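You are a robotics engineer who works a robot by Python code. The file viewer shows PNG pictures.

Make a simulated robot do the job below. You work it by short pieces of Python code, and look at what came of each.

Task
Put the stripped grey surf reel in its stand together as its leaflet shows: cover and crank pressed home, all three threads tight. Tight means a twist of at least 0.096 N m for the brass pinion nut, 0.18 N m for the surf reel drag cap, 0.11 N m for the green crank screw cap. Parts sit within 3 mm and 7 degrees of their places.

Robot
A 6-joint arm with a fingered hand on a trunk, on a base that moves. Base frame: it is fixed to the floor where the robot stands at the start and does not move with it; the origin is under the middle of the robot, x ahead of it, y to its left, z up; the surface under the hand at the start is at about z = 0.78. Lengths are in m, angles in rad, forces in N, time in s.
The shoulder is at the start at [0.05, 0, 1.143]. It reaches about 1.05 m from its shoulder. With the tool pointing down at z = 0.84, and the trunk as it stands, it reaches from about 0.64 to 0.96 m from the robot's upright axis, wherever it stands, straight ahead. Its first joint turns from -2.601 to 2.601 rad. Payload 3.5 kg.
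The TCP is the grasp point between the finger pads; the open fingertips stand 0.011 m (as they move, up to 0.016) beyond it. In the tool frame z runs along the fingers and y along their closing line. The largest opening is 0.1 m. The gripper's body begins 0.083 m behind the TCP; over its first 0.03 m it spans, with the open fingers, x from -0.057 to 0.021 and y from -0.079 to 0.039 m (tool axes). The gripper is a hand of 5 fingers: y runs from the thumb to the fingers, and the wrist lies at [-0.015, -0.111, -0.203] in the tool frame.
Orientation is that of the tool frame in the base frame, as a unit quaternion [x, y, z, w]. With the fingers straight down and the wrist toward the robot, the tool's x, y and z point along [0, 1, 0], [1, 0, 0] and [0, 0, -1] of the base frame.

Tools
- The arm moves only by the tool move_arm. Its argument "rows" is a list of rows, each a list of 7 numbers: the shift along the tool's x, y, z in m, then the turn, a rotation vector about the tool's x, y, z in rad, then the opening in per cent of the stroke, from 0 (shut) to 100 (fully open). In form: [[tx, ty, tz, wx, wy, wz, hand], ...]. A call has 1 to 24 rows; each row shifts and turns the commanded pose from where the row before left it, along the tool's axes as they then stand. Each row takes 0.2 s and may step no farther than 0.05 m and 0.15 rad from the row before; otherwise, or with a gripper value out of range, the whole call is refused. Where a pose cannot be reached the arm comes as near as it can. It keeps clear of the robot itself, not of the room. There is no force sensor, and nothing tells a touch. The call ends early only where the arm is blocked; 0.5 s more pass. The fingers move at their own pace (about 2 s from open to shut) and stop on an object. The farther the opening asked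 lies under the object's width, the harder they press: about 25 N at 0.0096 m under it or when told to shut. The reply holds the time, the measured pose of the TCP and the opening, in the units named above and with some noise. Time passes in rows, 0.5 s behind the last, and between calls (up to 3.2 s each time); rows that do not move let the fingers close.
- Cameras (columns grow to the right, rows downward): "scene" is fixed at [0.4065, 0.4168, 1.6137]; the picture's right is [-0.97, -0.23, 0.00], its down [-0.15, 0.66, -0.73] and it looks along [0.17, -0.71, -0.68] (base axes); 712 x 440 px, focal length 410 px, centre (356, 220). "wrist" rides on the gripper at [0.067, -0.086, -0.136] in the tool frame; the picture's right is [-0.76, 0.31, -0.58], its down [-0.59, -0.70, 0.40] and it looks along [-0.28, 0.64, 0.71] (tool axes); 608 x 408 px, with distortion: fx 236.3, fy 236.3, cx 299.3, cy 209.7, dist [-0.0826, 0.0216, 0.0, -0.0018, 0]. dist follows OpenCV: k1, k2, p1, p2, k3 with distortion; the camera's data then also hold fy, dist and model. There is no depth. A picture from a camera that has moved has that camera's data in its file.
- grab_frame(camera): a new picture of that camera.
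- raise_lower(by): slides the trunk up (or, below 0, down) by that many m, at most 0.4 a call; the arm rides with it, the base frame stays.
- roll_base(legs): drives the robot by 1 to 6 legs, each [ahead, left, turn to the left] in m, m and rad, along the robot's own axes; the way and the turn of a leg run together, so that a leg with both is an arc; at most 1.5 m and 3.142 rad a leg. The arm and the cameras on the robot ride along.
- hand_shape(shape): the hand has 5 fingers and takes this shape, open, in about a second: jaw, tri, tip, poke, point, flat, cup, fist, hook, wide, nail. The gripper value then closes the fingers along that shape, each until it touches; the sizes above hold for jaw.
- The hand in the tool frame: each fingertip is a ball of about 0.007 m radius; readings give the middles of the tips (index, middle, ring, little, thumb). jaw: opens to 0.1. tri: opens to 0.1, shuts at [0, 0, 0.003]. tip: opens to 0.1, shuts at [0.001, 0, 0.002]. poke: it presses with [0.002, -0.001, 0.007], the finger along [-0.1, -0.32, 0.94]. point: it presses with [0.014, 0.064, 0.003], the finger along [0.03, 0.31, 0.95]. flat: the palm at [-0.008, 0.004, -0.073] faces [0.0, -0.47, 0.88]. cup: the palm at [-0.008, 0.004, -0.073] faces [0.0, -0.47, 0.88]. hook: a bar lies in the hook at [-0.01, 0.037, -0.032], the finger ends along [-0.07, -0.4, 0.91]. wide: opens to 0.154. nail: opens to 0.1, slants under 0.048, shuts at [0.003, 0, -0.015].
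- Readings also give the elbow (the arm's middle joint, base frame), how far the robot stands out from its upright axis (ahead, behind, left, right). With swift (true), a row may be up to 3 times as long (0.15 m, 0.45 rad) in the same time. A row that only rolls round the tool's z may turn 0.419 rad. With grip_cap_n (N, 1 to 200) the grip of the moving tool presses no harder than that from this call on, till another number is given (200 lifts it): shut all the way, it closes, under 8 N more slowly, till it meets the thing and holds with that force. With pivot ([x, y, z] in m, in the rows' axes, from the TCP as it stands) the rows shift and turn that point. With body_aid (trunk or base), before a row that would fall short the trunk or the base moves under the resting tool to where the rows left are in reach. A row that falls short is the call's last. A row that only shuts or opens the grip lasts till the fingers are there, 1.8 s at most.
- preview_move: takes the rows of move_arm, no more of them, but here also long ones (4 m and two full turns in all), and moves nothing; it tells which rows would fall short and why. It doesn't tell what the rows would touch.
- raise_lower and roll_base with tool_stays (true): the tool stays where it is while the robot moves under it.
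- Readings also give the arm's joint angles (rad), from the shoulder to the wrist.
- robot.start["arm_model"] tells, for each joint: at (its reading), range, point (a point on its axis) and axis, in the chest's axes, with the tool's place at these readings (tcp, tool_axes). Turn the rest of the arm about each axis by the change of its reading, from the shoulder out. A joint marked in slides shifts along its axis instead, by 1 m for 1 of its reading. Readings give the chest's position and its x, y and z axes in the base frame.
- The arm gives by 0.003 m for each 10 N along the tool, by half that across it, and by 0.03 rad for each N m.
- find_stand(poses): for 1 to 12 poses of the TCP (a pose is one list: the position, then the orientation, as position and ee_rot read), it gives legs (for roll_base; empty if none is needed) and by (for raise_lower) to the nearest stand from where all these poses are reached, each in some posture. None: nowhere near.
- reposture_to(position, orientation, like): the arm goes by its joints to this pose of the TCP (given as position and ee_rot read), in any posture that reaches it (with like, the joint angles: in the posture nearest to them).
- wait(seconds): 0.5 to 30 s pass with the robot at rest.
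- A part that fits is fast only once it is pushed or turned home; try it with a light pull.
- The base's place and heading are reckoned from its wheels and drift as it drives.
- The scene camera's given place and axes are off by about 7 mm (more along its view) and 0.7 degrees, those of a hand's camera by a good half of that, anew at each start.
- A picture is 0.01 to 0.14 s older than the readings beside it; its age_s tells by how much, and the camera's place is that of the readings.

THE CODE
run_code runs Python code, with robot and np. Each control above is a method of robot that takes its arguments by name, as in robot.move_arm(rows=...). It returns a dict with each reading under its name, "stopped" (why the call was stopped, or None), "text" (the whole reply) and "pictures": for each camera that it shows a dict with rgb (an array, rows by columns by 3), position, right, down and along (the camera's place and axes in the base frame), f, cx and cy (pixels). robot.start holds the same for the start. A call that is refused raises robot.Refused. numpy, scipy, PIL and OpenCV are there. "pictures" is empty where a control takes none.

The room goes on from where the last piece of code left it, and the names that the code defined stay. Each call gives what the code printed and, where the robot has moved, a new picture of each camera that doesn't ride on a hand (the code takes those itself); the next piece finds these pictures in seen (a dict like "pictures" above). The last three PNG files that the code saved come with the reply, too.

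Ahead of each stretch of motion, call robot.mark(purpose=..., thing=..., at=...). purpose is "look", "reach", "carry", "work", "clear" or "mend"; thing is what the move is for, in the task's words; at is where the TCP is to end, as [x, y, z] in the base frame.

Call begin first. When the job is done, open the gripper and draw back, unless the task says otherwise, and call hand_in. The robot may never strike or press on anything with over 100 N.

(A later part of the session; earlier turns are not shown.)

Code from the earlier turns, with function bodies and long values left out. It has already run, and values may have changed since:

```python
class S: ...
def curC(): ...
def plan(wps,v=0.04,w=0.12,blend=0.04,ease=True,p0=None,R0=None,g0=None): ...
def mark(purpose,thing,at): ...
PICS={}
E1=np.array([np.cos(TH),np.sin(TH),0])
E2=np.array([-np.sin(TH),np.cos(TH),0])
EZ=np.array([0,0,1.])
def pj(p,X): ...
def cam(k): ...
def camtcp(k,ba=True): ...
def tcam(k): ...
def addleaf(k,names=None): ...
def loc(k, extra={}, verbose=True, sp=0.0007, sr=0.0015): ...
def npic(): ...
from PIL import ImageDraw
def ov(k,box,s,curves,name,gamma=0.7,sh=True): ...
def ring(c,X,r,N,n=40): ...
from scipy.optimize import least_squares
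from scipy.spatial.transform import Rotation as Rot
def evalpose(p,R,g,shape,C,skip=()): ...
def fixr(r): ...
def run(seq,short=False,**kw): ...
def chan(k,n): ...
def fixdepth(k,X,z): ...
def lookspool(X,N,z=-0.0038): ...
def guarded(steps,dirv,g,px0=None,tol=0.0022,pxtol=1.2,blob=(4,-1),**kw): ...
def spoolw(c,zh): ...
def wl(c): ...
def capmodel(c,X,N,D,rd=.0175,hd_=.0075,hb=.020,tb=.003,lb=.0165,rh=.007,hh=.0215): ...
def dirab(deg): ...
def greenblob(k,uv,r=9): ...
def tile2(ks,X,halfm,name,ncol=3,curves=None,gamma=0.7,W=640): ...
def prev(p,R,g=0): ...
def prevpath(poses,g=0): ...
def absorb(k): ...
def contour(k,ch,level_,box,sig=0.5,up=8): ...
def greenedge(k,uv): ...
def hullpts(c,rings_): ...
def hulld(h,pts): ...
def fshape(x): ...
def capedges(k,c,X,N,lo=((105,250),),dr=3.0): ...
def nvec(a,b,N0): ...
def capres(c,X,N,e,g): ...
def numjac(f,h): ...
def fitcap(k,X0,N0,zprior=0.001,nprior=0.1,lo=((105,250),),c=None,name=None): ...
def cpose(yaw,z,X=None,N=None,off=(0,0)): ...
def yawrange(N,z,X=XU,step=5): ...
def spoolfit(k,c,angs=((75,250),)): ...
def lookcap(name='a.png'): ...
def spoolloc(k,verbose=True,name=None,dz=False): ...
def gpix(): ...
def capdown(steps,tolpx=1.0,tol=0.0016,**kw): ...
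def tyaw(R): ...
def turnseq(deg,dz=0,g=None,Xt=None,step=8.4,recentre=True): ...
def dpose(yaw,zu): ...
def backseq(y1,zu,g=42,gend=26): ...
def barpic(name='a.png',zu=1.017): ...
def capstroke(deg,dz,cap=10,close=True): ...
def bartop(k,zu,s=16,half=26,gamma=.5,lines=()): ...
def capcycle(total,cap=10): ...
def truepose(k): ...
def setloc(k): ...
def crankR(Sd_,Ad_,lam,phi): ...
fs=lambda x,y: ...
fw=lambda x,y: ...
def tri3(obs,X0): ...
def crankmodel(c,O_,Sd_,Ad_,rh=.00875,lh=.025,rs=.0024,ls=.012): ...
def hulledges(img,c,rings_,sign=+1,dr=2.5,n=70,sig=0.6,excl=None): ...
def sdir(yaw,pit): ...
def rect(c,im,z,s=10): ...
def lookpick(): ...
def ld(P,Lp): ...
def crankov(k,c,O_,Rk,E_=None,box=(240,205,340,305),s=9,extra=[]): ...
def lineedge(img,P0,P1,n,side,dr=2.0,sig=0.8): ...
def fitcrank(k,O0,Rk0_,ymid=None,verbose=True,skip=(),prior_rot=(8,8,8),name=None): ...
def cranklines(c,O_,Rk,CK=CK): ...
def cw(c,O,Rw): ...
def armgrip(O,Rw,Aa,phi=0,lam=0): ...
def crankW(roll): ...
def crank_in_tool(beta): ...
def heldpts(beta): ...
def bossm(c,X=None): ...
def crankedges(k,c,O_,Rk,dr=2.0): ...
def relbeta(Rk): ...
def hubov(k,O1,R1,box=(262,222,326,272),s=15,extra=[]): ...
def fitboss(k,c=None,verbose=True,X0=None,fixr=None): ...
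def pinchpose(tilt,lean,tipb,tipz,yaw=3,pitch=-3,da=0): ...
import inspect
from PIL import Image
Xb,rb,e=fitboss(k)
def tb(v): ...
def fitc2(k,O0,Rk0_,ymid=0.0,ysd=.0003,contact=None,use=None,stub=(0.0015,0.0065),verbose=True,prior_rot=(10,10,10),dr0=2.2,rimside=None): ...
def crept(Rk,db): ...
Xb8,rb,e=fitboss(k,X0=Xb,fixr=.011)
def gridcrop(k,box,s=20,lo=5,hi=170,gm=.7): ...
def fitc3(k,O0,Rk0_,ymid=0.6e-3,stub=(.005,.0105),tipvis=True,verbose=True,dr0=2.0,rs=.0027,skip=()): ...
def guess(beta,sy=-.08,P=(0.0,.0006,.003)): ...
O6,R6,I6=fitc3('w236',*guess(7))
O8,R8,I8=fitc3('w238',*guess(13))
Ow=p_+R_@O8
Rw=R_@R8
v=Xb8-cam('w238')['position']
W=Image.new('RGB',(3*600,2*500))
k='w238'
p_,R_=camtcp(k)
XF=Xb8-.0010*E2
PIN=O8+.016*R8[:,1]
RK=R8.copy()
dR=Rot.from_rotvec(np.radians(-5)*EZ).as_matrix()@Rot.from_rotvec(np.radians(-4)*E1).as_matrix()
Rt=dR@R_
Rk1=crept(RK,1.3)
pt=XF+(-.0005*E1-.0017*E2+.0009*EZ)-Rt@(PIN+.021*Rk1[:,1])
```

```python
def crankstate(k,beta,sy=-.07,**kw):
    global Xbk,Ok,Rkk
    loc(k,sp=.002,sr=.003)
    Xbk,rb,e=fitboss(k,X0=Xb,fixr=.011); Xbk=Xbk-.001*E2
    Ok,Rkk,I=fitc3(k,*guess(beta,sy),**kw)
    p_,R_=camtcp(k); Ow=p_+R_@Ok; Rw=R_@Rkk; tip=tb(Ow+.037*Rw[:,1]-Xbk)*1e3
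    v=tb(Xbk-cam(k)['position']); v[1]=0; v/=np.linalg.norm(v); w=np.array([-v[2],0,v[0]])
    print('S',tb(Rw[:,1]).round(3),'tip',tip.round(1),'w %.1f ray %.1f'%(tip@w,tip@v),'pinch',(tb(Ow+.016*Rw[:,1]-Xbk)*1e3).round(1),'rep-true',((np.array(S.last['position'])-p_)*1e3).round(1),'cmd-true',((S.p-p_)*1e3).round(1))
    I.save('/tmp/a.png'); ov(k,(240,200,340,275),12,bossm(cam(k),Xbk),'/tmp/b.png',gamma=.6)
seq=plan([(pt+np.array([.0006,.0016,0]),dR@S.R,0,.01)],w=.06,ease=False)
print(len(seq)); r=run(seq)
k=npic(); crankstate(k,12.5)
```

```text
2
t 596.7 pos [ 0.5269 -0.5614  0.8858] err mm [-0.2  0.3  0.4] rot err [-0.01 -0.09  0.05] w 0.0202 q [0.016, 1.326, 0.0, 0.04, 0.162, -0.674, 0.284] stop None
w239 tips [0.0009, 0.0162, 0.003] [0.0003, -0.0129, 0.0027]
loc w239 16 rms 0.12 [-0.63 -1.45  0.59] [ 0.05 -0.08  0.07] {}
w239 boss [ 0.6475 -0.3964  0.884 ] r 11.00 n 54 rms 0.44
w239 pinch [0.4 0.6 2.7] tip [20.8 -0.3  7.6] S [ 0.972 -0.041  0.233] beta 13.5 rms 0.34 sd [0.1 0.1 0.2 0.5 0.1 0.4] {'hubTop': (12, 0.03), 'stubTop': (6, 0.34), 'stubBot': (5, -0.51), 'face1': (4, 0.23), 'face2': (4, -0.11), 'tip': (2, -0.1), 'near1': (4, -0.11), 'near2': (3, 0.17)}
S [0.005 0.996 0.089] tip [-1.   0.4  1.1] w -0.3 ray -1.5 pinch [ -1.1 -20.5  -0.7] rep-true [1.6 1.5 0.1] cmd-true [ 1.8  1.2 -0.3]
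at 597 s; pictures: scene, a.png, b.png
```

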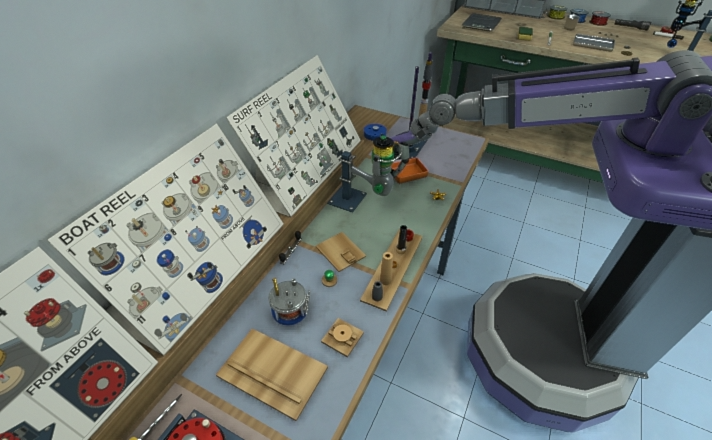

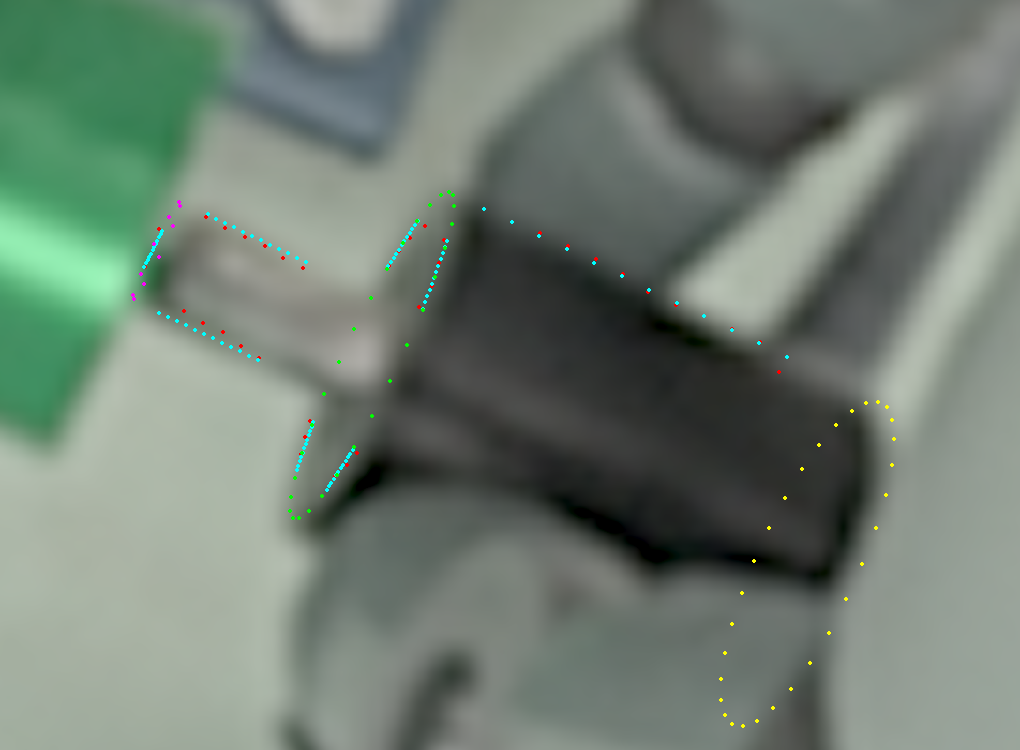

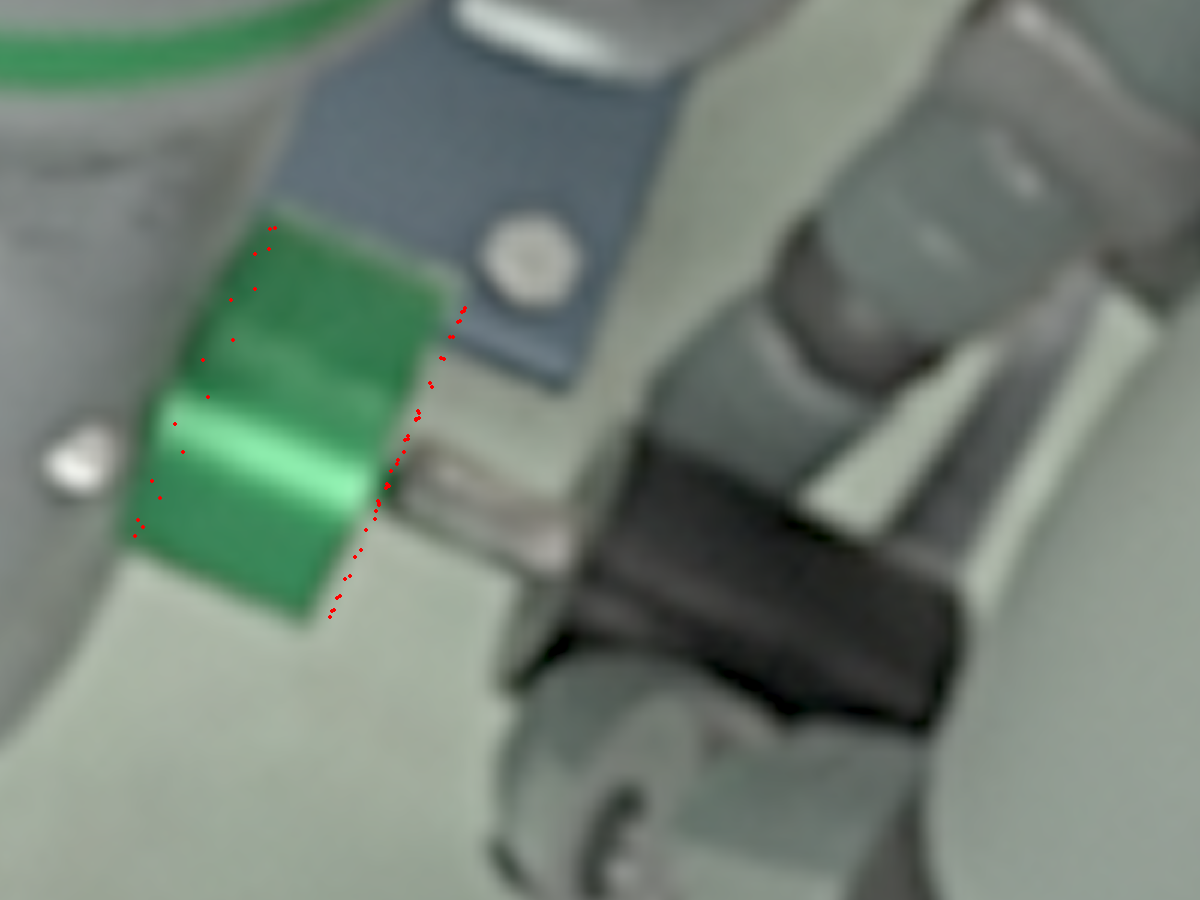

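```python
p0=S.p.copy()
def T(a,b,z): return (a*E1+b*E2+z*EZ)*1e-3
seq=[(p0+T(*d),S.R,0) for d in [(.4,1.2,0),(.9,2.0,-.8),(1.5,2.8,-1.8),(1.9,3.5,-2.6),(1.3,4.5,-1.1)]]
mark('work','crank',seq[-1][0])
r=run(seq)
k=npic(); crankstate(k,13.5,sy=-.04,stub=(.002,.006),tipvis=False)
```

```text
t 598.1 pos [ 0.5278 -0.5596  0.8851] err mm [-1.6 -1.9  0.8] rot err [-0.17 -0.04 -0.11] w 0.0134 q [0.01, 1.328, 0.0, 0.042, 0.154, -0.674, 0.293] stop None
w240 tips [0.0016, 0.0148, 0.0031] [-0.0003, -0.0127, 0.0017]
loc w240 16 rms 0.08 [-1.51 -1.74  0.47] [ 0.03 -0.01  0.06] {}
w240 boss [ 0.6472 -0.3965  0.884 ] r 11.00 n 54 rms 0.42
w240 pinch [-0.1  0.6  2.6] tip [19.4  1.3 10.2] S [0.931 0.034 0.364] beta 21.4 rms 0.33 sd [0.1 0.1 0.2 0.5 0.1 0.4] {'hubTop': (12, 0.02), 'stubTop': (6, 0.6), 'stubBot': (6, -0.28), 'face1': (4, 0.05), 'face2': (4, -0.02), 'near1': (4, -0.05), 'near2': (4, 0.07)}
S [ 0.073  0.996 -0.053] tip [ 1.9  1.8 -2.3] w 0.6 ray 2.9 pinch [  0.4 -19.1  -1.2] rep-true [ 0.9  1.9 -0.3] cmd-true [ 2.6  3.8 -1.1]
at 598 s; pictures: scene, a.png, b.png
```

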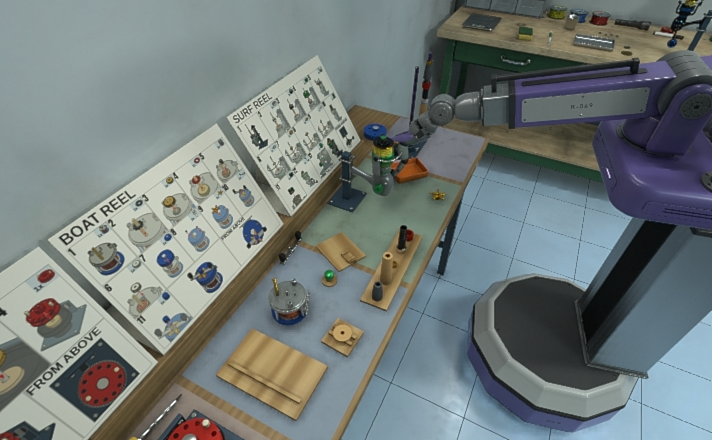

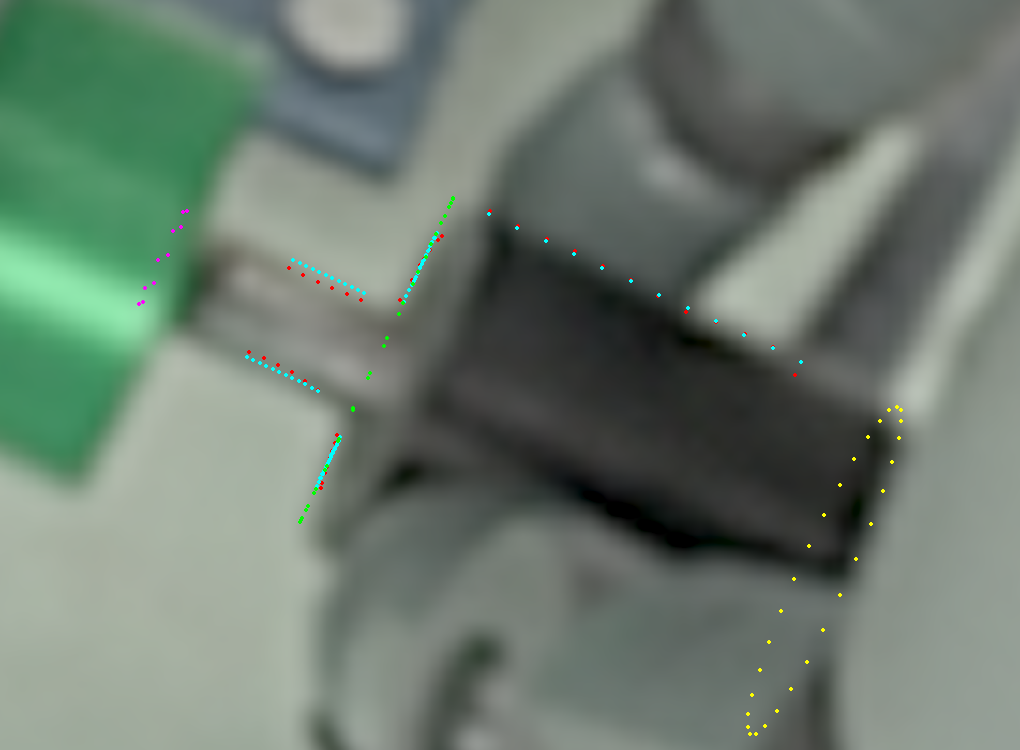

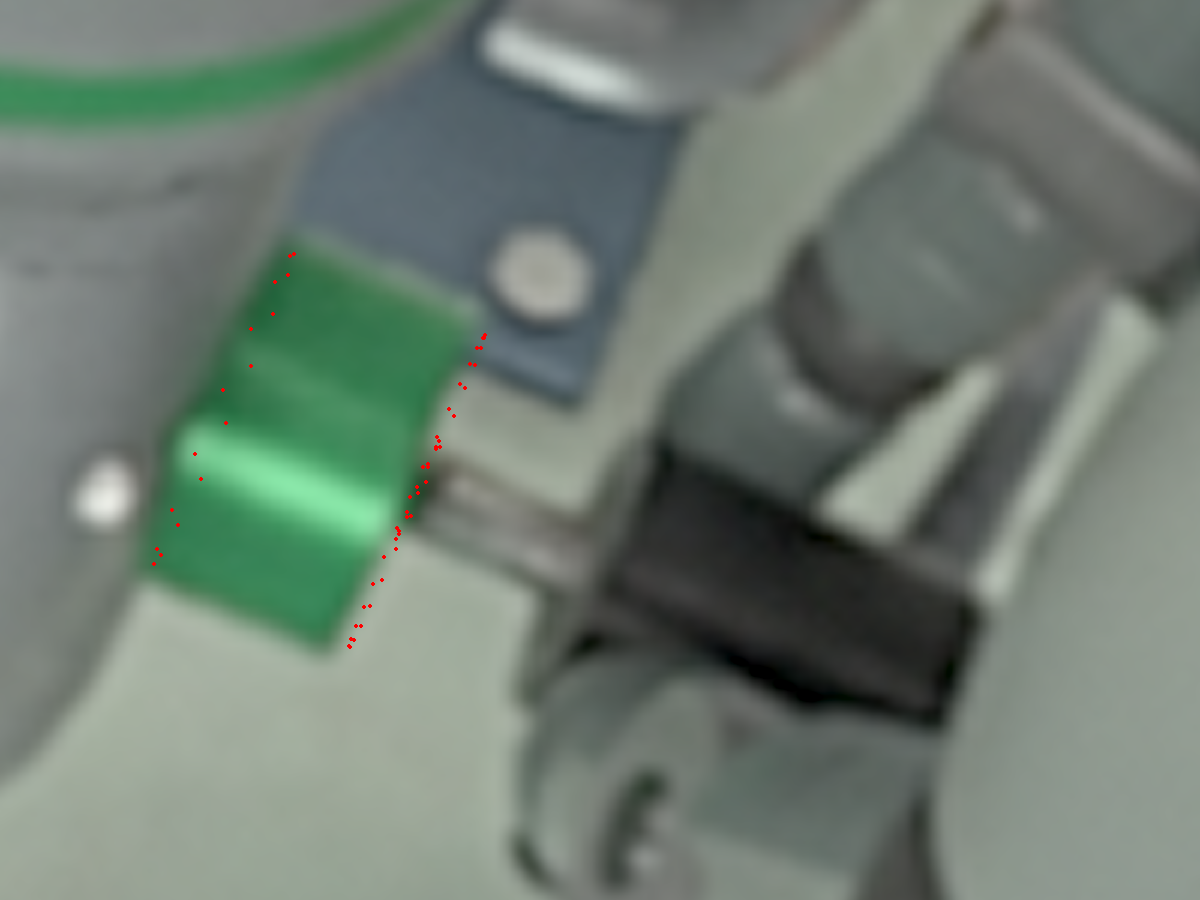

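```python
def crankstate(k,beta,sy=-.07,ds=0,doloc=True,**kw):
    global Xbk,Ok,Rkk
    if doloc: loc(k,sp=.002,sr=.003)
    Xbk,rb,e=fitboss(k,X0=Xb,fixr=.011)
    O0,R0=guess(beta,sy); Ok,Rkk,I=fitc3(k,O0+ds*1e-3*R0[:,1],R0,**kw)
    p_,R_=camtcp(k); Ow=p_+R_@Ok; Rw=R_@Rkk; tip=tb(Ow+.037*Rw[:,1]-Xbk)*1e3
    v=tb(Xbk-cam(k)['position']); v[1]=0; v/=np.linalg.norm(v); w=np.array([-v[2],0,v[0]])
    print('S',tb(Rw[:,1]).round(3),'tip',tip.round(1),'w %.1f ray %.1f'%(tip@w,tip@v),'pinch',(tb(Ow+.016*Rw[:,1]-Xbk)*1e3).round(1),'rep-true',(tb(np.array(S.last['position'])-p_)*1e3).round(1),'cmd-true',(tb(S.p-p_)*1e3).round(1),'tcp',(tb(p_-Xbk)*1e3).round(1))
    I.save('/tmp/a.png'); ov(k,(240,200,340,275),12,bossm(cam(k),Xbk),'/tmp/b.png',gamma=.6)
crankstate('w240',13.5,sy=-.04,ds=-1.2,doloc=False,stub=(.003,.009),tipvis=False,dr0=1.5)
W=Image.new('RGB',(1800,900)); W.paste(gridcrop('w239',(262,226,298,262),s=25,lo=40,hi=190,gm=1),(0,0)); W.paste(gridcrop('w240',(262,226,298,262),s=25,lo=40,hi=190,gm=1),(900,0)); W.save('/tmp/b.png')
```

```text
w240 boss [ 0.6472 -0.3965  0.884 ] r 11.00 n 54 rms 0.42
w240 pinch [-1.1  0.6  2.3] tip [19.4 -0.4  7.1] S [ 0.972 -0.048  0.229] beta 13.3 rms 0.36 sd [0.1 0.1 0.2 0.4 0.1 0.4] {'hubTop': (12, 0.03), 'stubTop': (6, 0.66), 'stubBot': (6, -0.33), 'face1': (4, 0.02), 'face2': (4, -0.02), 'near1': (4, 0.01), 'near2': (1, -0.03)}
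S [-0.002  0.996  0.092] tip [ 0.3 -0.2  0.7] w 0.6 ray -0.5 pinch [  0.3 -21.1  -1.2] rep-true [ 0.5  2.1 -0.3] cmd-true [ 1.6  4.3 -1.1] tcp [ -0.2 -20.8   1.4]
at 598 s; pictures: a.png, b.png
```

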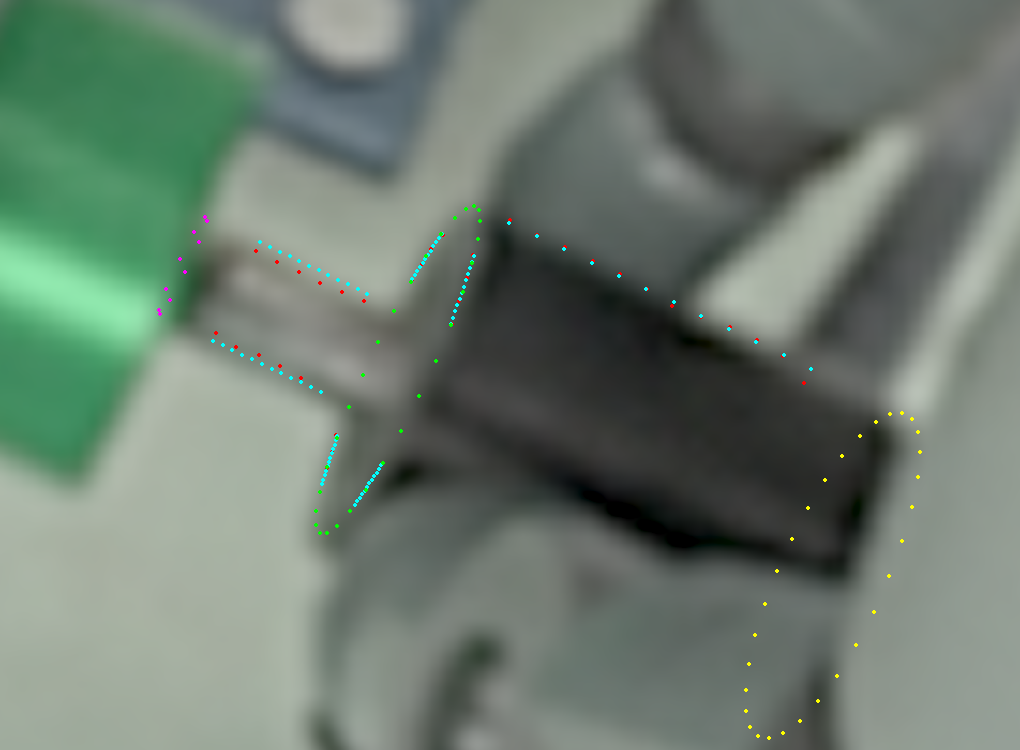

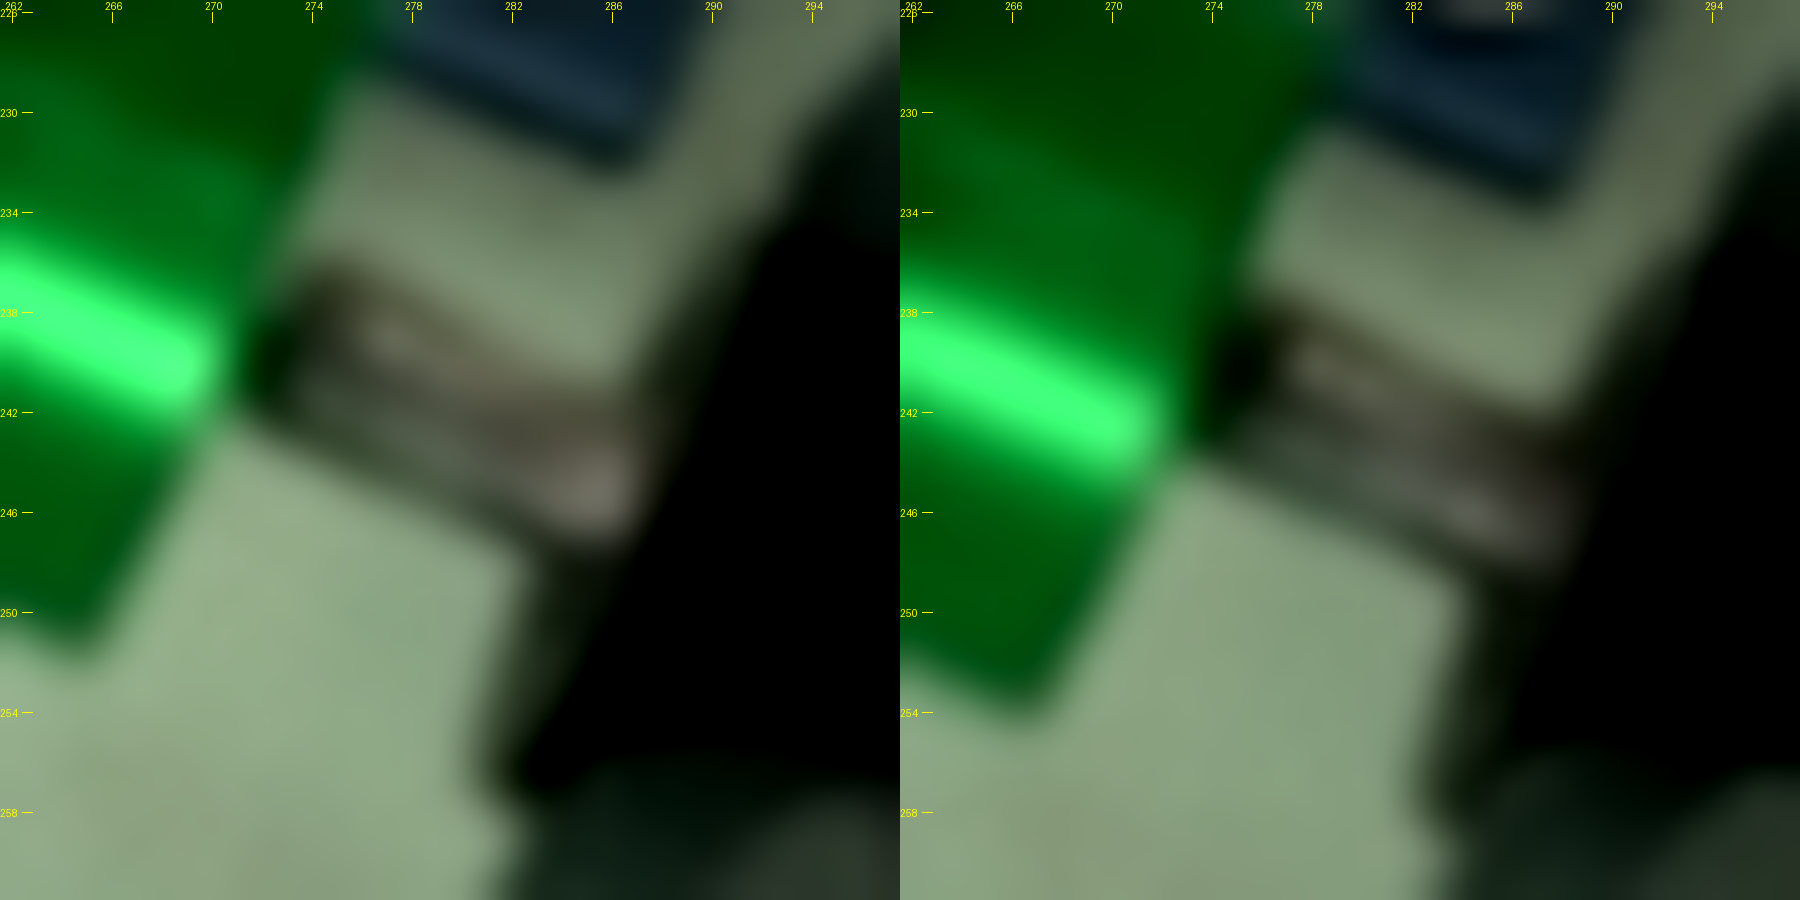

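```python
p0=S.p.copy()
seq=[(p0+T(*d),S.R,0) for d in [(0,-4.0,0),(.5,-5.0,-1.3)]]
r=run(seq)
k=npic(); crankstate(k,13,sy=-.04,ds=0,stub=(.003,.009),tipvis=False,dr0=1.7)
gridcrop(k,(258,220,302,262),s=25,lo=40,hi=190,gm=1).save('/tmp/b.png')
```

```text
t 599.0 pos [ 0.5288 -0.5618  0.8831] err mm [0.1 0.9 0.1] rot err [0.01 0.04 0.23] w 0.0135 q [0.017, 1.325, 0.0, 0.044, 0.164, -0.672, 0.279] stop None
w241 tips [0.0002, 0.0164, 0.0035] [0.0015, -0.0128, 0.0019]
loc w241 16 rms 0.11 [-0.5  -0.77  0.06] [ 0.09 -0.11  0.08] {}
w241 boss [ 0.6474 -0.3966  0.884 ] r 11.00 n 54 rms 0.45
w241 pinch [0.7 0.6 3. ] tip [20.6  3.1  9.4] S [0.945 0.119 0.306] beta 17.9 rms 0.34 sd [0.1 0.1 0.2 0.5 0.1 0.4] {'hubTop': (12, -0.0), 'stubTop': (6, 0.21), 'stubBot': (4, -0.34), 'face1': (4, 0.09), 'face2': (4, -0.0), 'near1': (4, 0.02), 'near2': (4, 0.05)}
S [0.158 0.987 0.004] tip [ 4.7 -0.1 -2.8] w 2.8 ray 4.7 pinch [  1.4 -20.8  -2.9] rep-true [ 0.7  1.9 -0.6] cmd-true [ 0.8  1.  -0.8] tcp [  0.9 -22.5  -0.3]
at 599 s; pictures: scene, a.png, b.png
```

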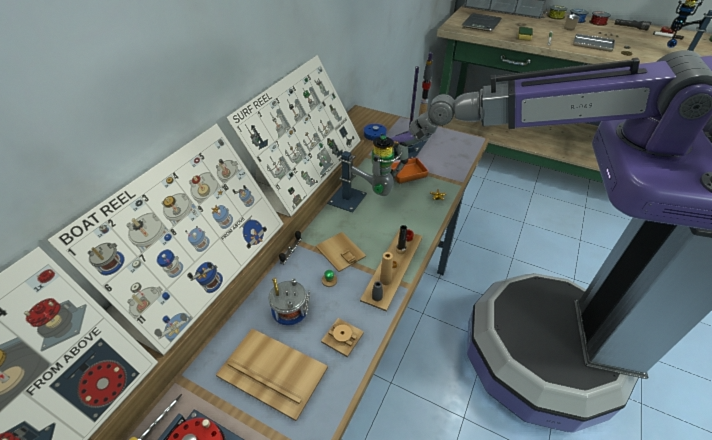

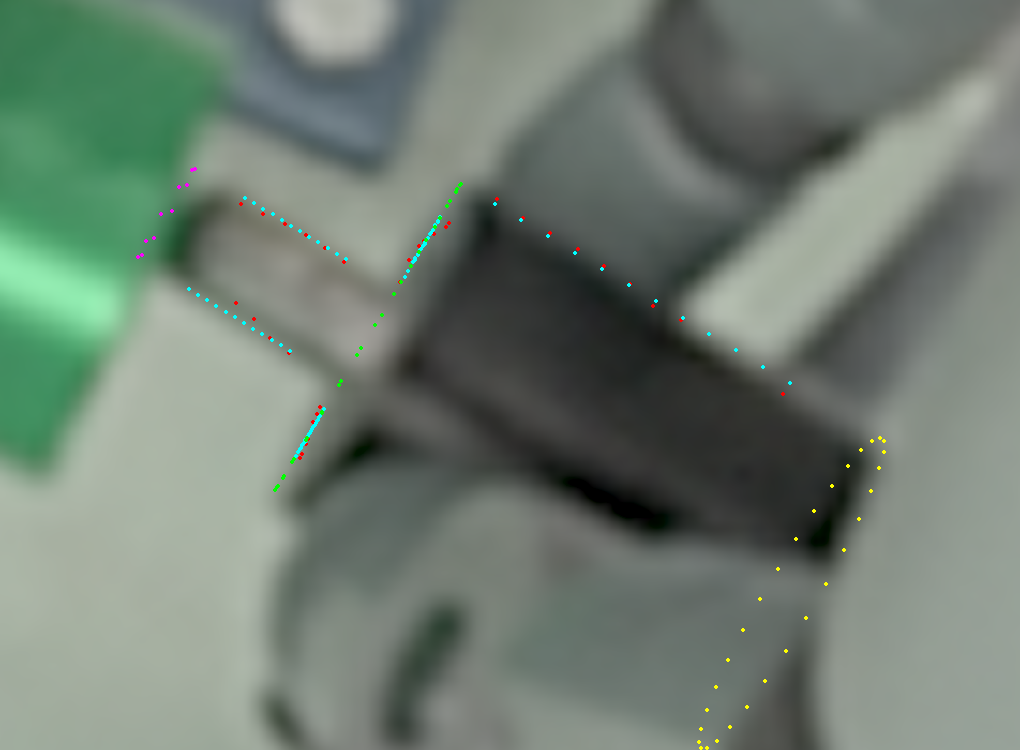

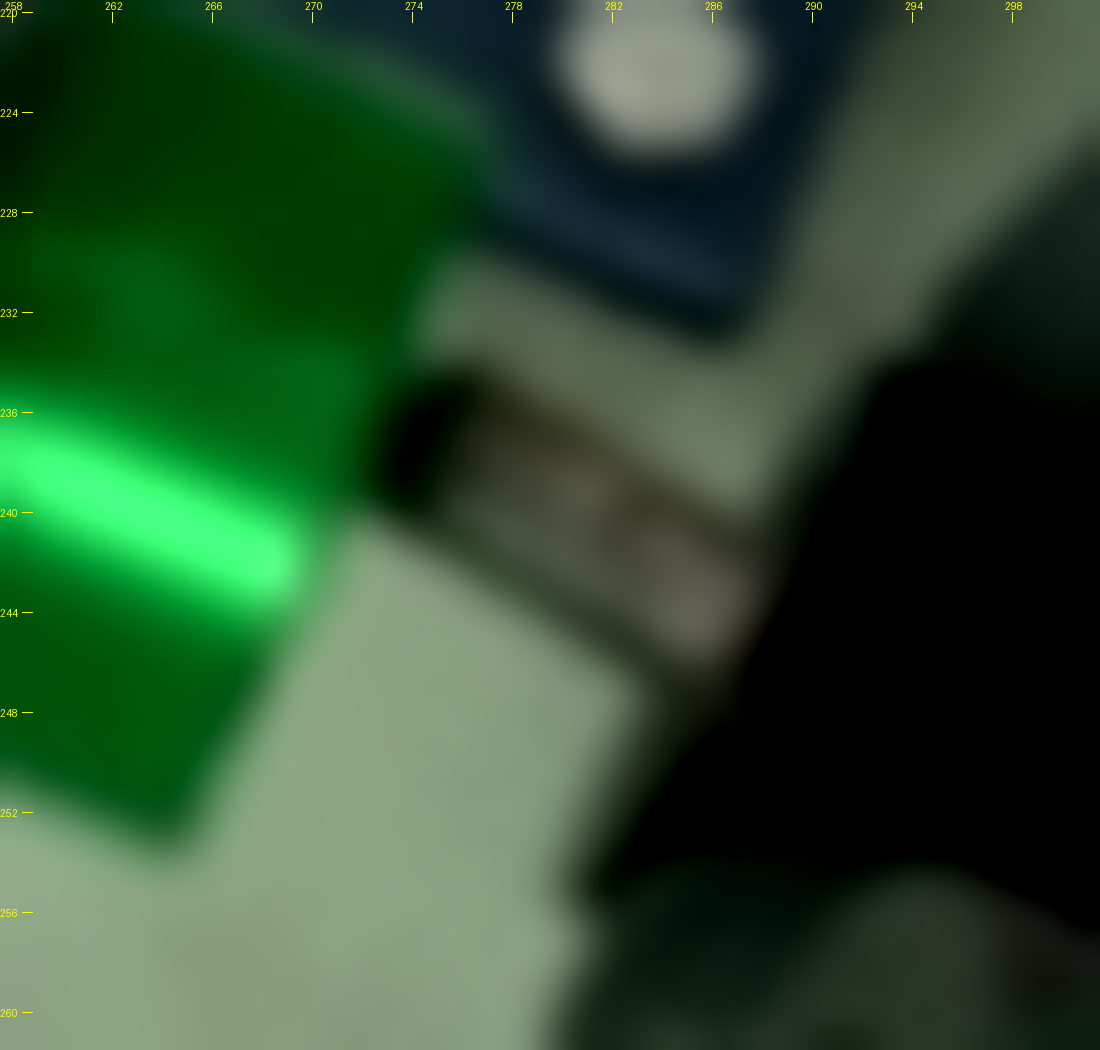

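```python
ks=[]
for i in range(4):
    r=fixr(robot.wait(seconds=.5)); S.last=r; k=npic(); ks.append(k); print(r['clock'],r['grip_width'])
W=Image.new('RGB',(2*900,2*660))
for i,kk in enumerate(ks): W.paste(ov(kk,(260,222,335,277),12,[],None,gamma=.6),((i%2)*900,(i//2)*660))
W.save('/tmp/a.png')
```

```text
w242 tips [0.0008, 0.0146, 0.0026] [0.0028, -0.0141, 0.0013]
599.5 0.0134
w243 tips [0.0008, 0.0146, 0.0026] [0.0015, -0.0146, 0.0031]
600.0 0.0135
w244 tips [0.0008, 0.0146, 0.0026] [0.0015, -0.0146, 0.0031]
600.5 0.0135
w245 tips [0.0008, 0.0146, 0.0026] [0.0015, -0.0146, 0.0031]
601.0 0.0135
at 601 s; pictures: scene, a.png
```

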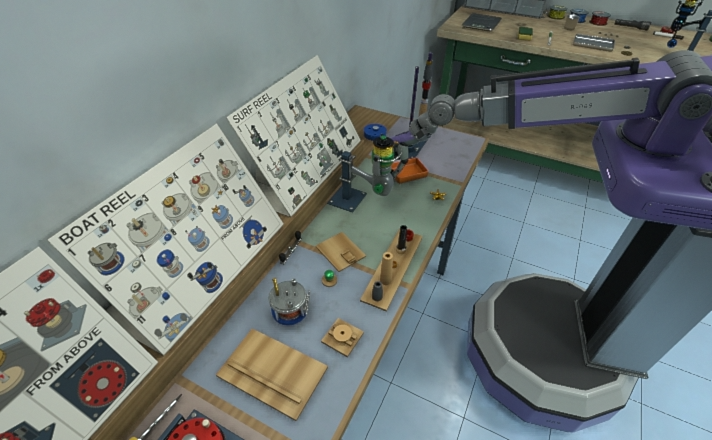

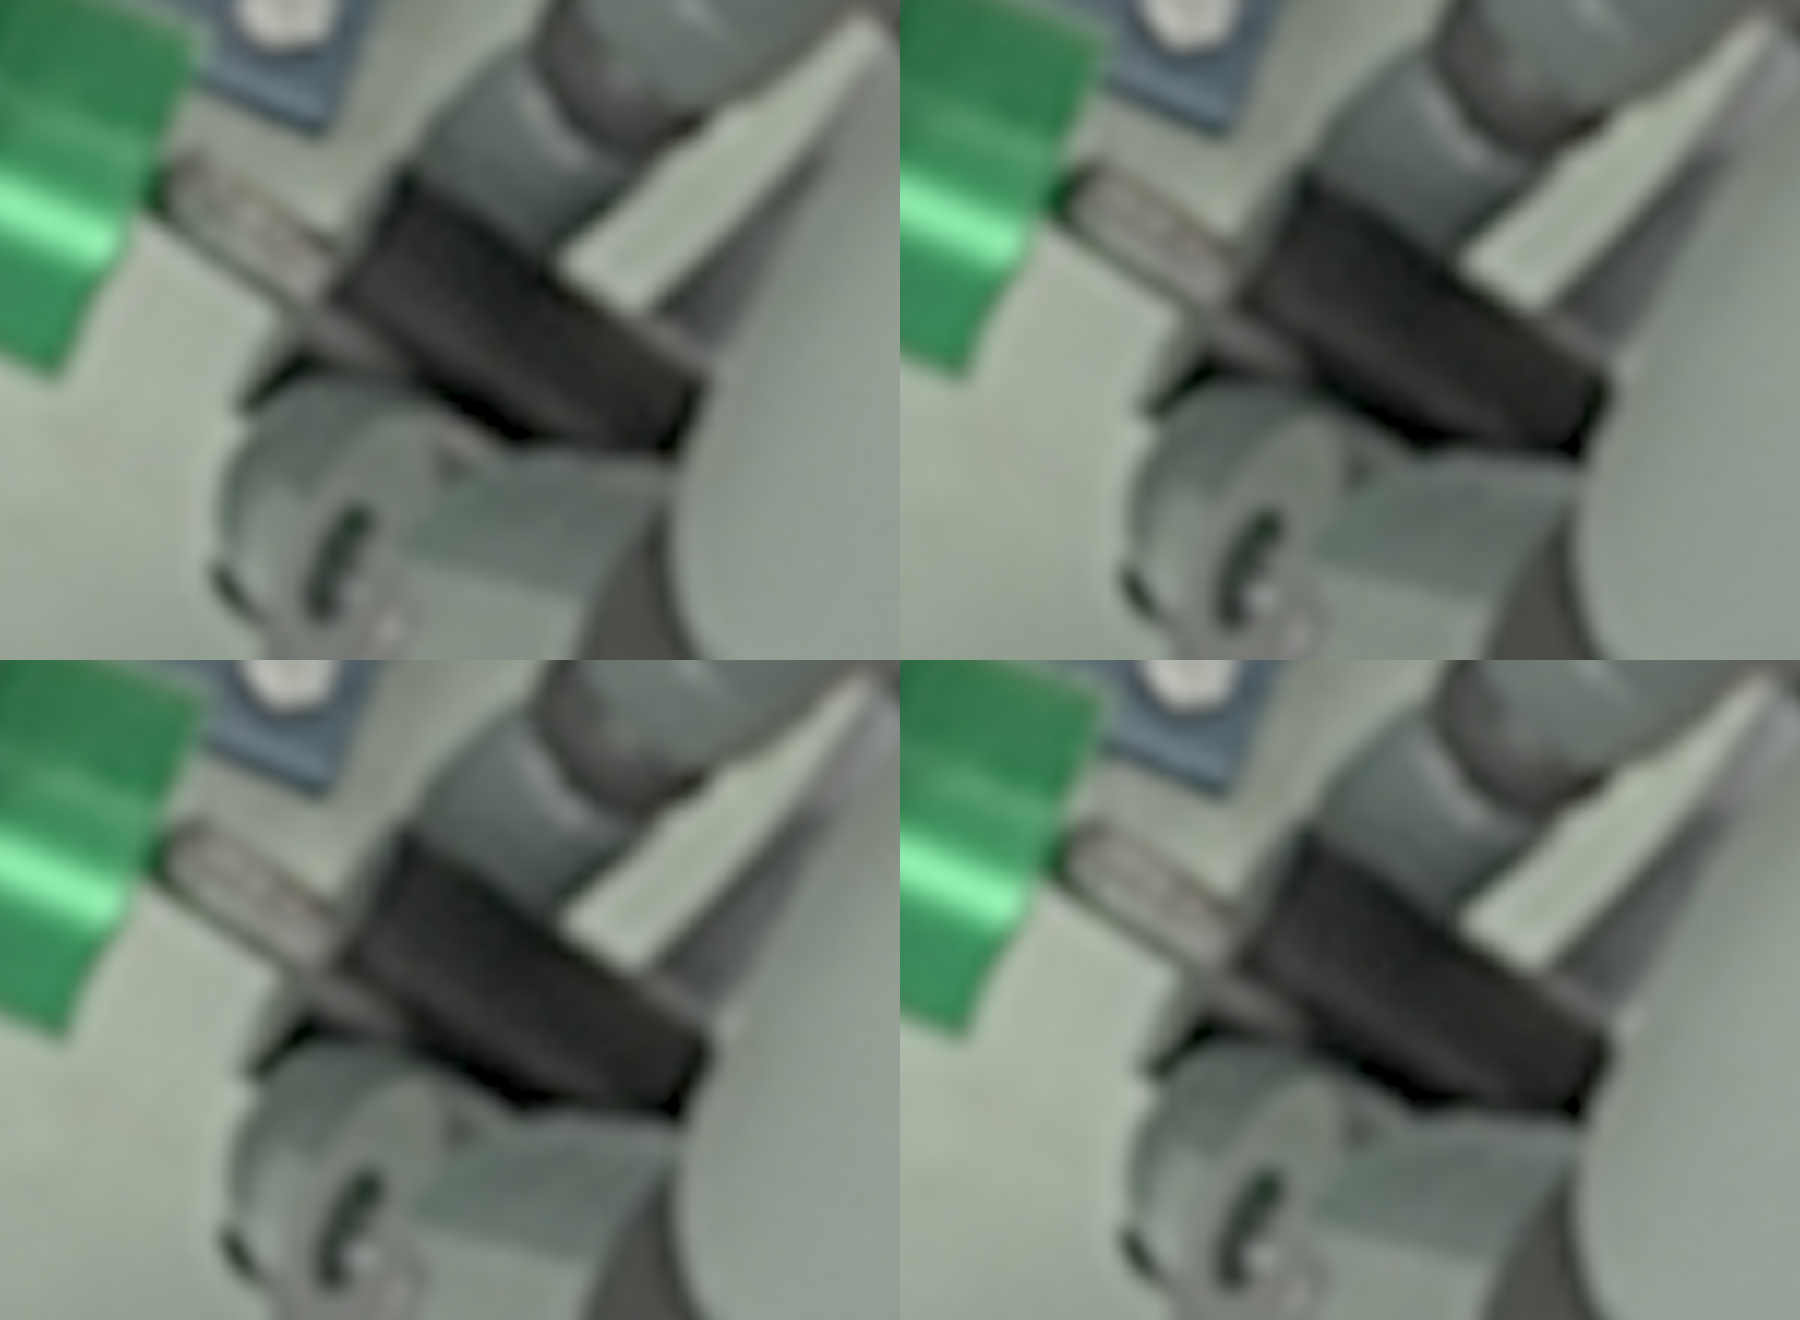

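```python
crankstate('w245',10.5,sy=.10,ds=0.2,stub=(.003,.009),tipvis=False,dr0=1.3)
gridcrop('w245',(258,220,302,262),s=25,lo=20,hi=190,gm=.8).save('/tmp/b.png')
```

```text
loc w245 16 rms 0.11 [-0.44 -0.91  0.09] [ 0.09 -0.1   0.08] {}
w245 boss [ 0.6474 -0.3966  0.884 ] r 11.00 n 54 rms 0.44
w245 pinch [-0.7  0.6  4.4] tip [20.   1.6  7.3] S [0.989 0.045 0.138] beta 7.9 rms 0.35 sd [0.1 0.4 0.2 3.8 0.1 2.5] {'hubTop': (12, 0.01), 'stubTop': (6, 0.32), 'stubBot': (6, -0.41), 'face1': (4, 0.03), 'face2': (4, -0.02)}
S [0.094 0.979 0.181] tip [ 3.  -1.4 -0.7] w 2.3 ray 2.1 pinch [  1.  -22.   -4.5] rep-true [ 0.6  2.  -0.7] cmd-true [ 1.   1.2 -0.9] tcp [  0.6 -22.6  -0.1]
at 601 s; pictures: a.png, b.png
```

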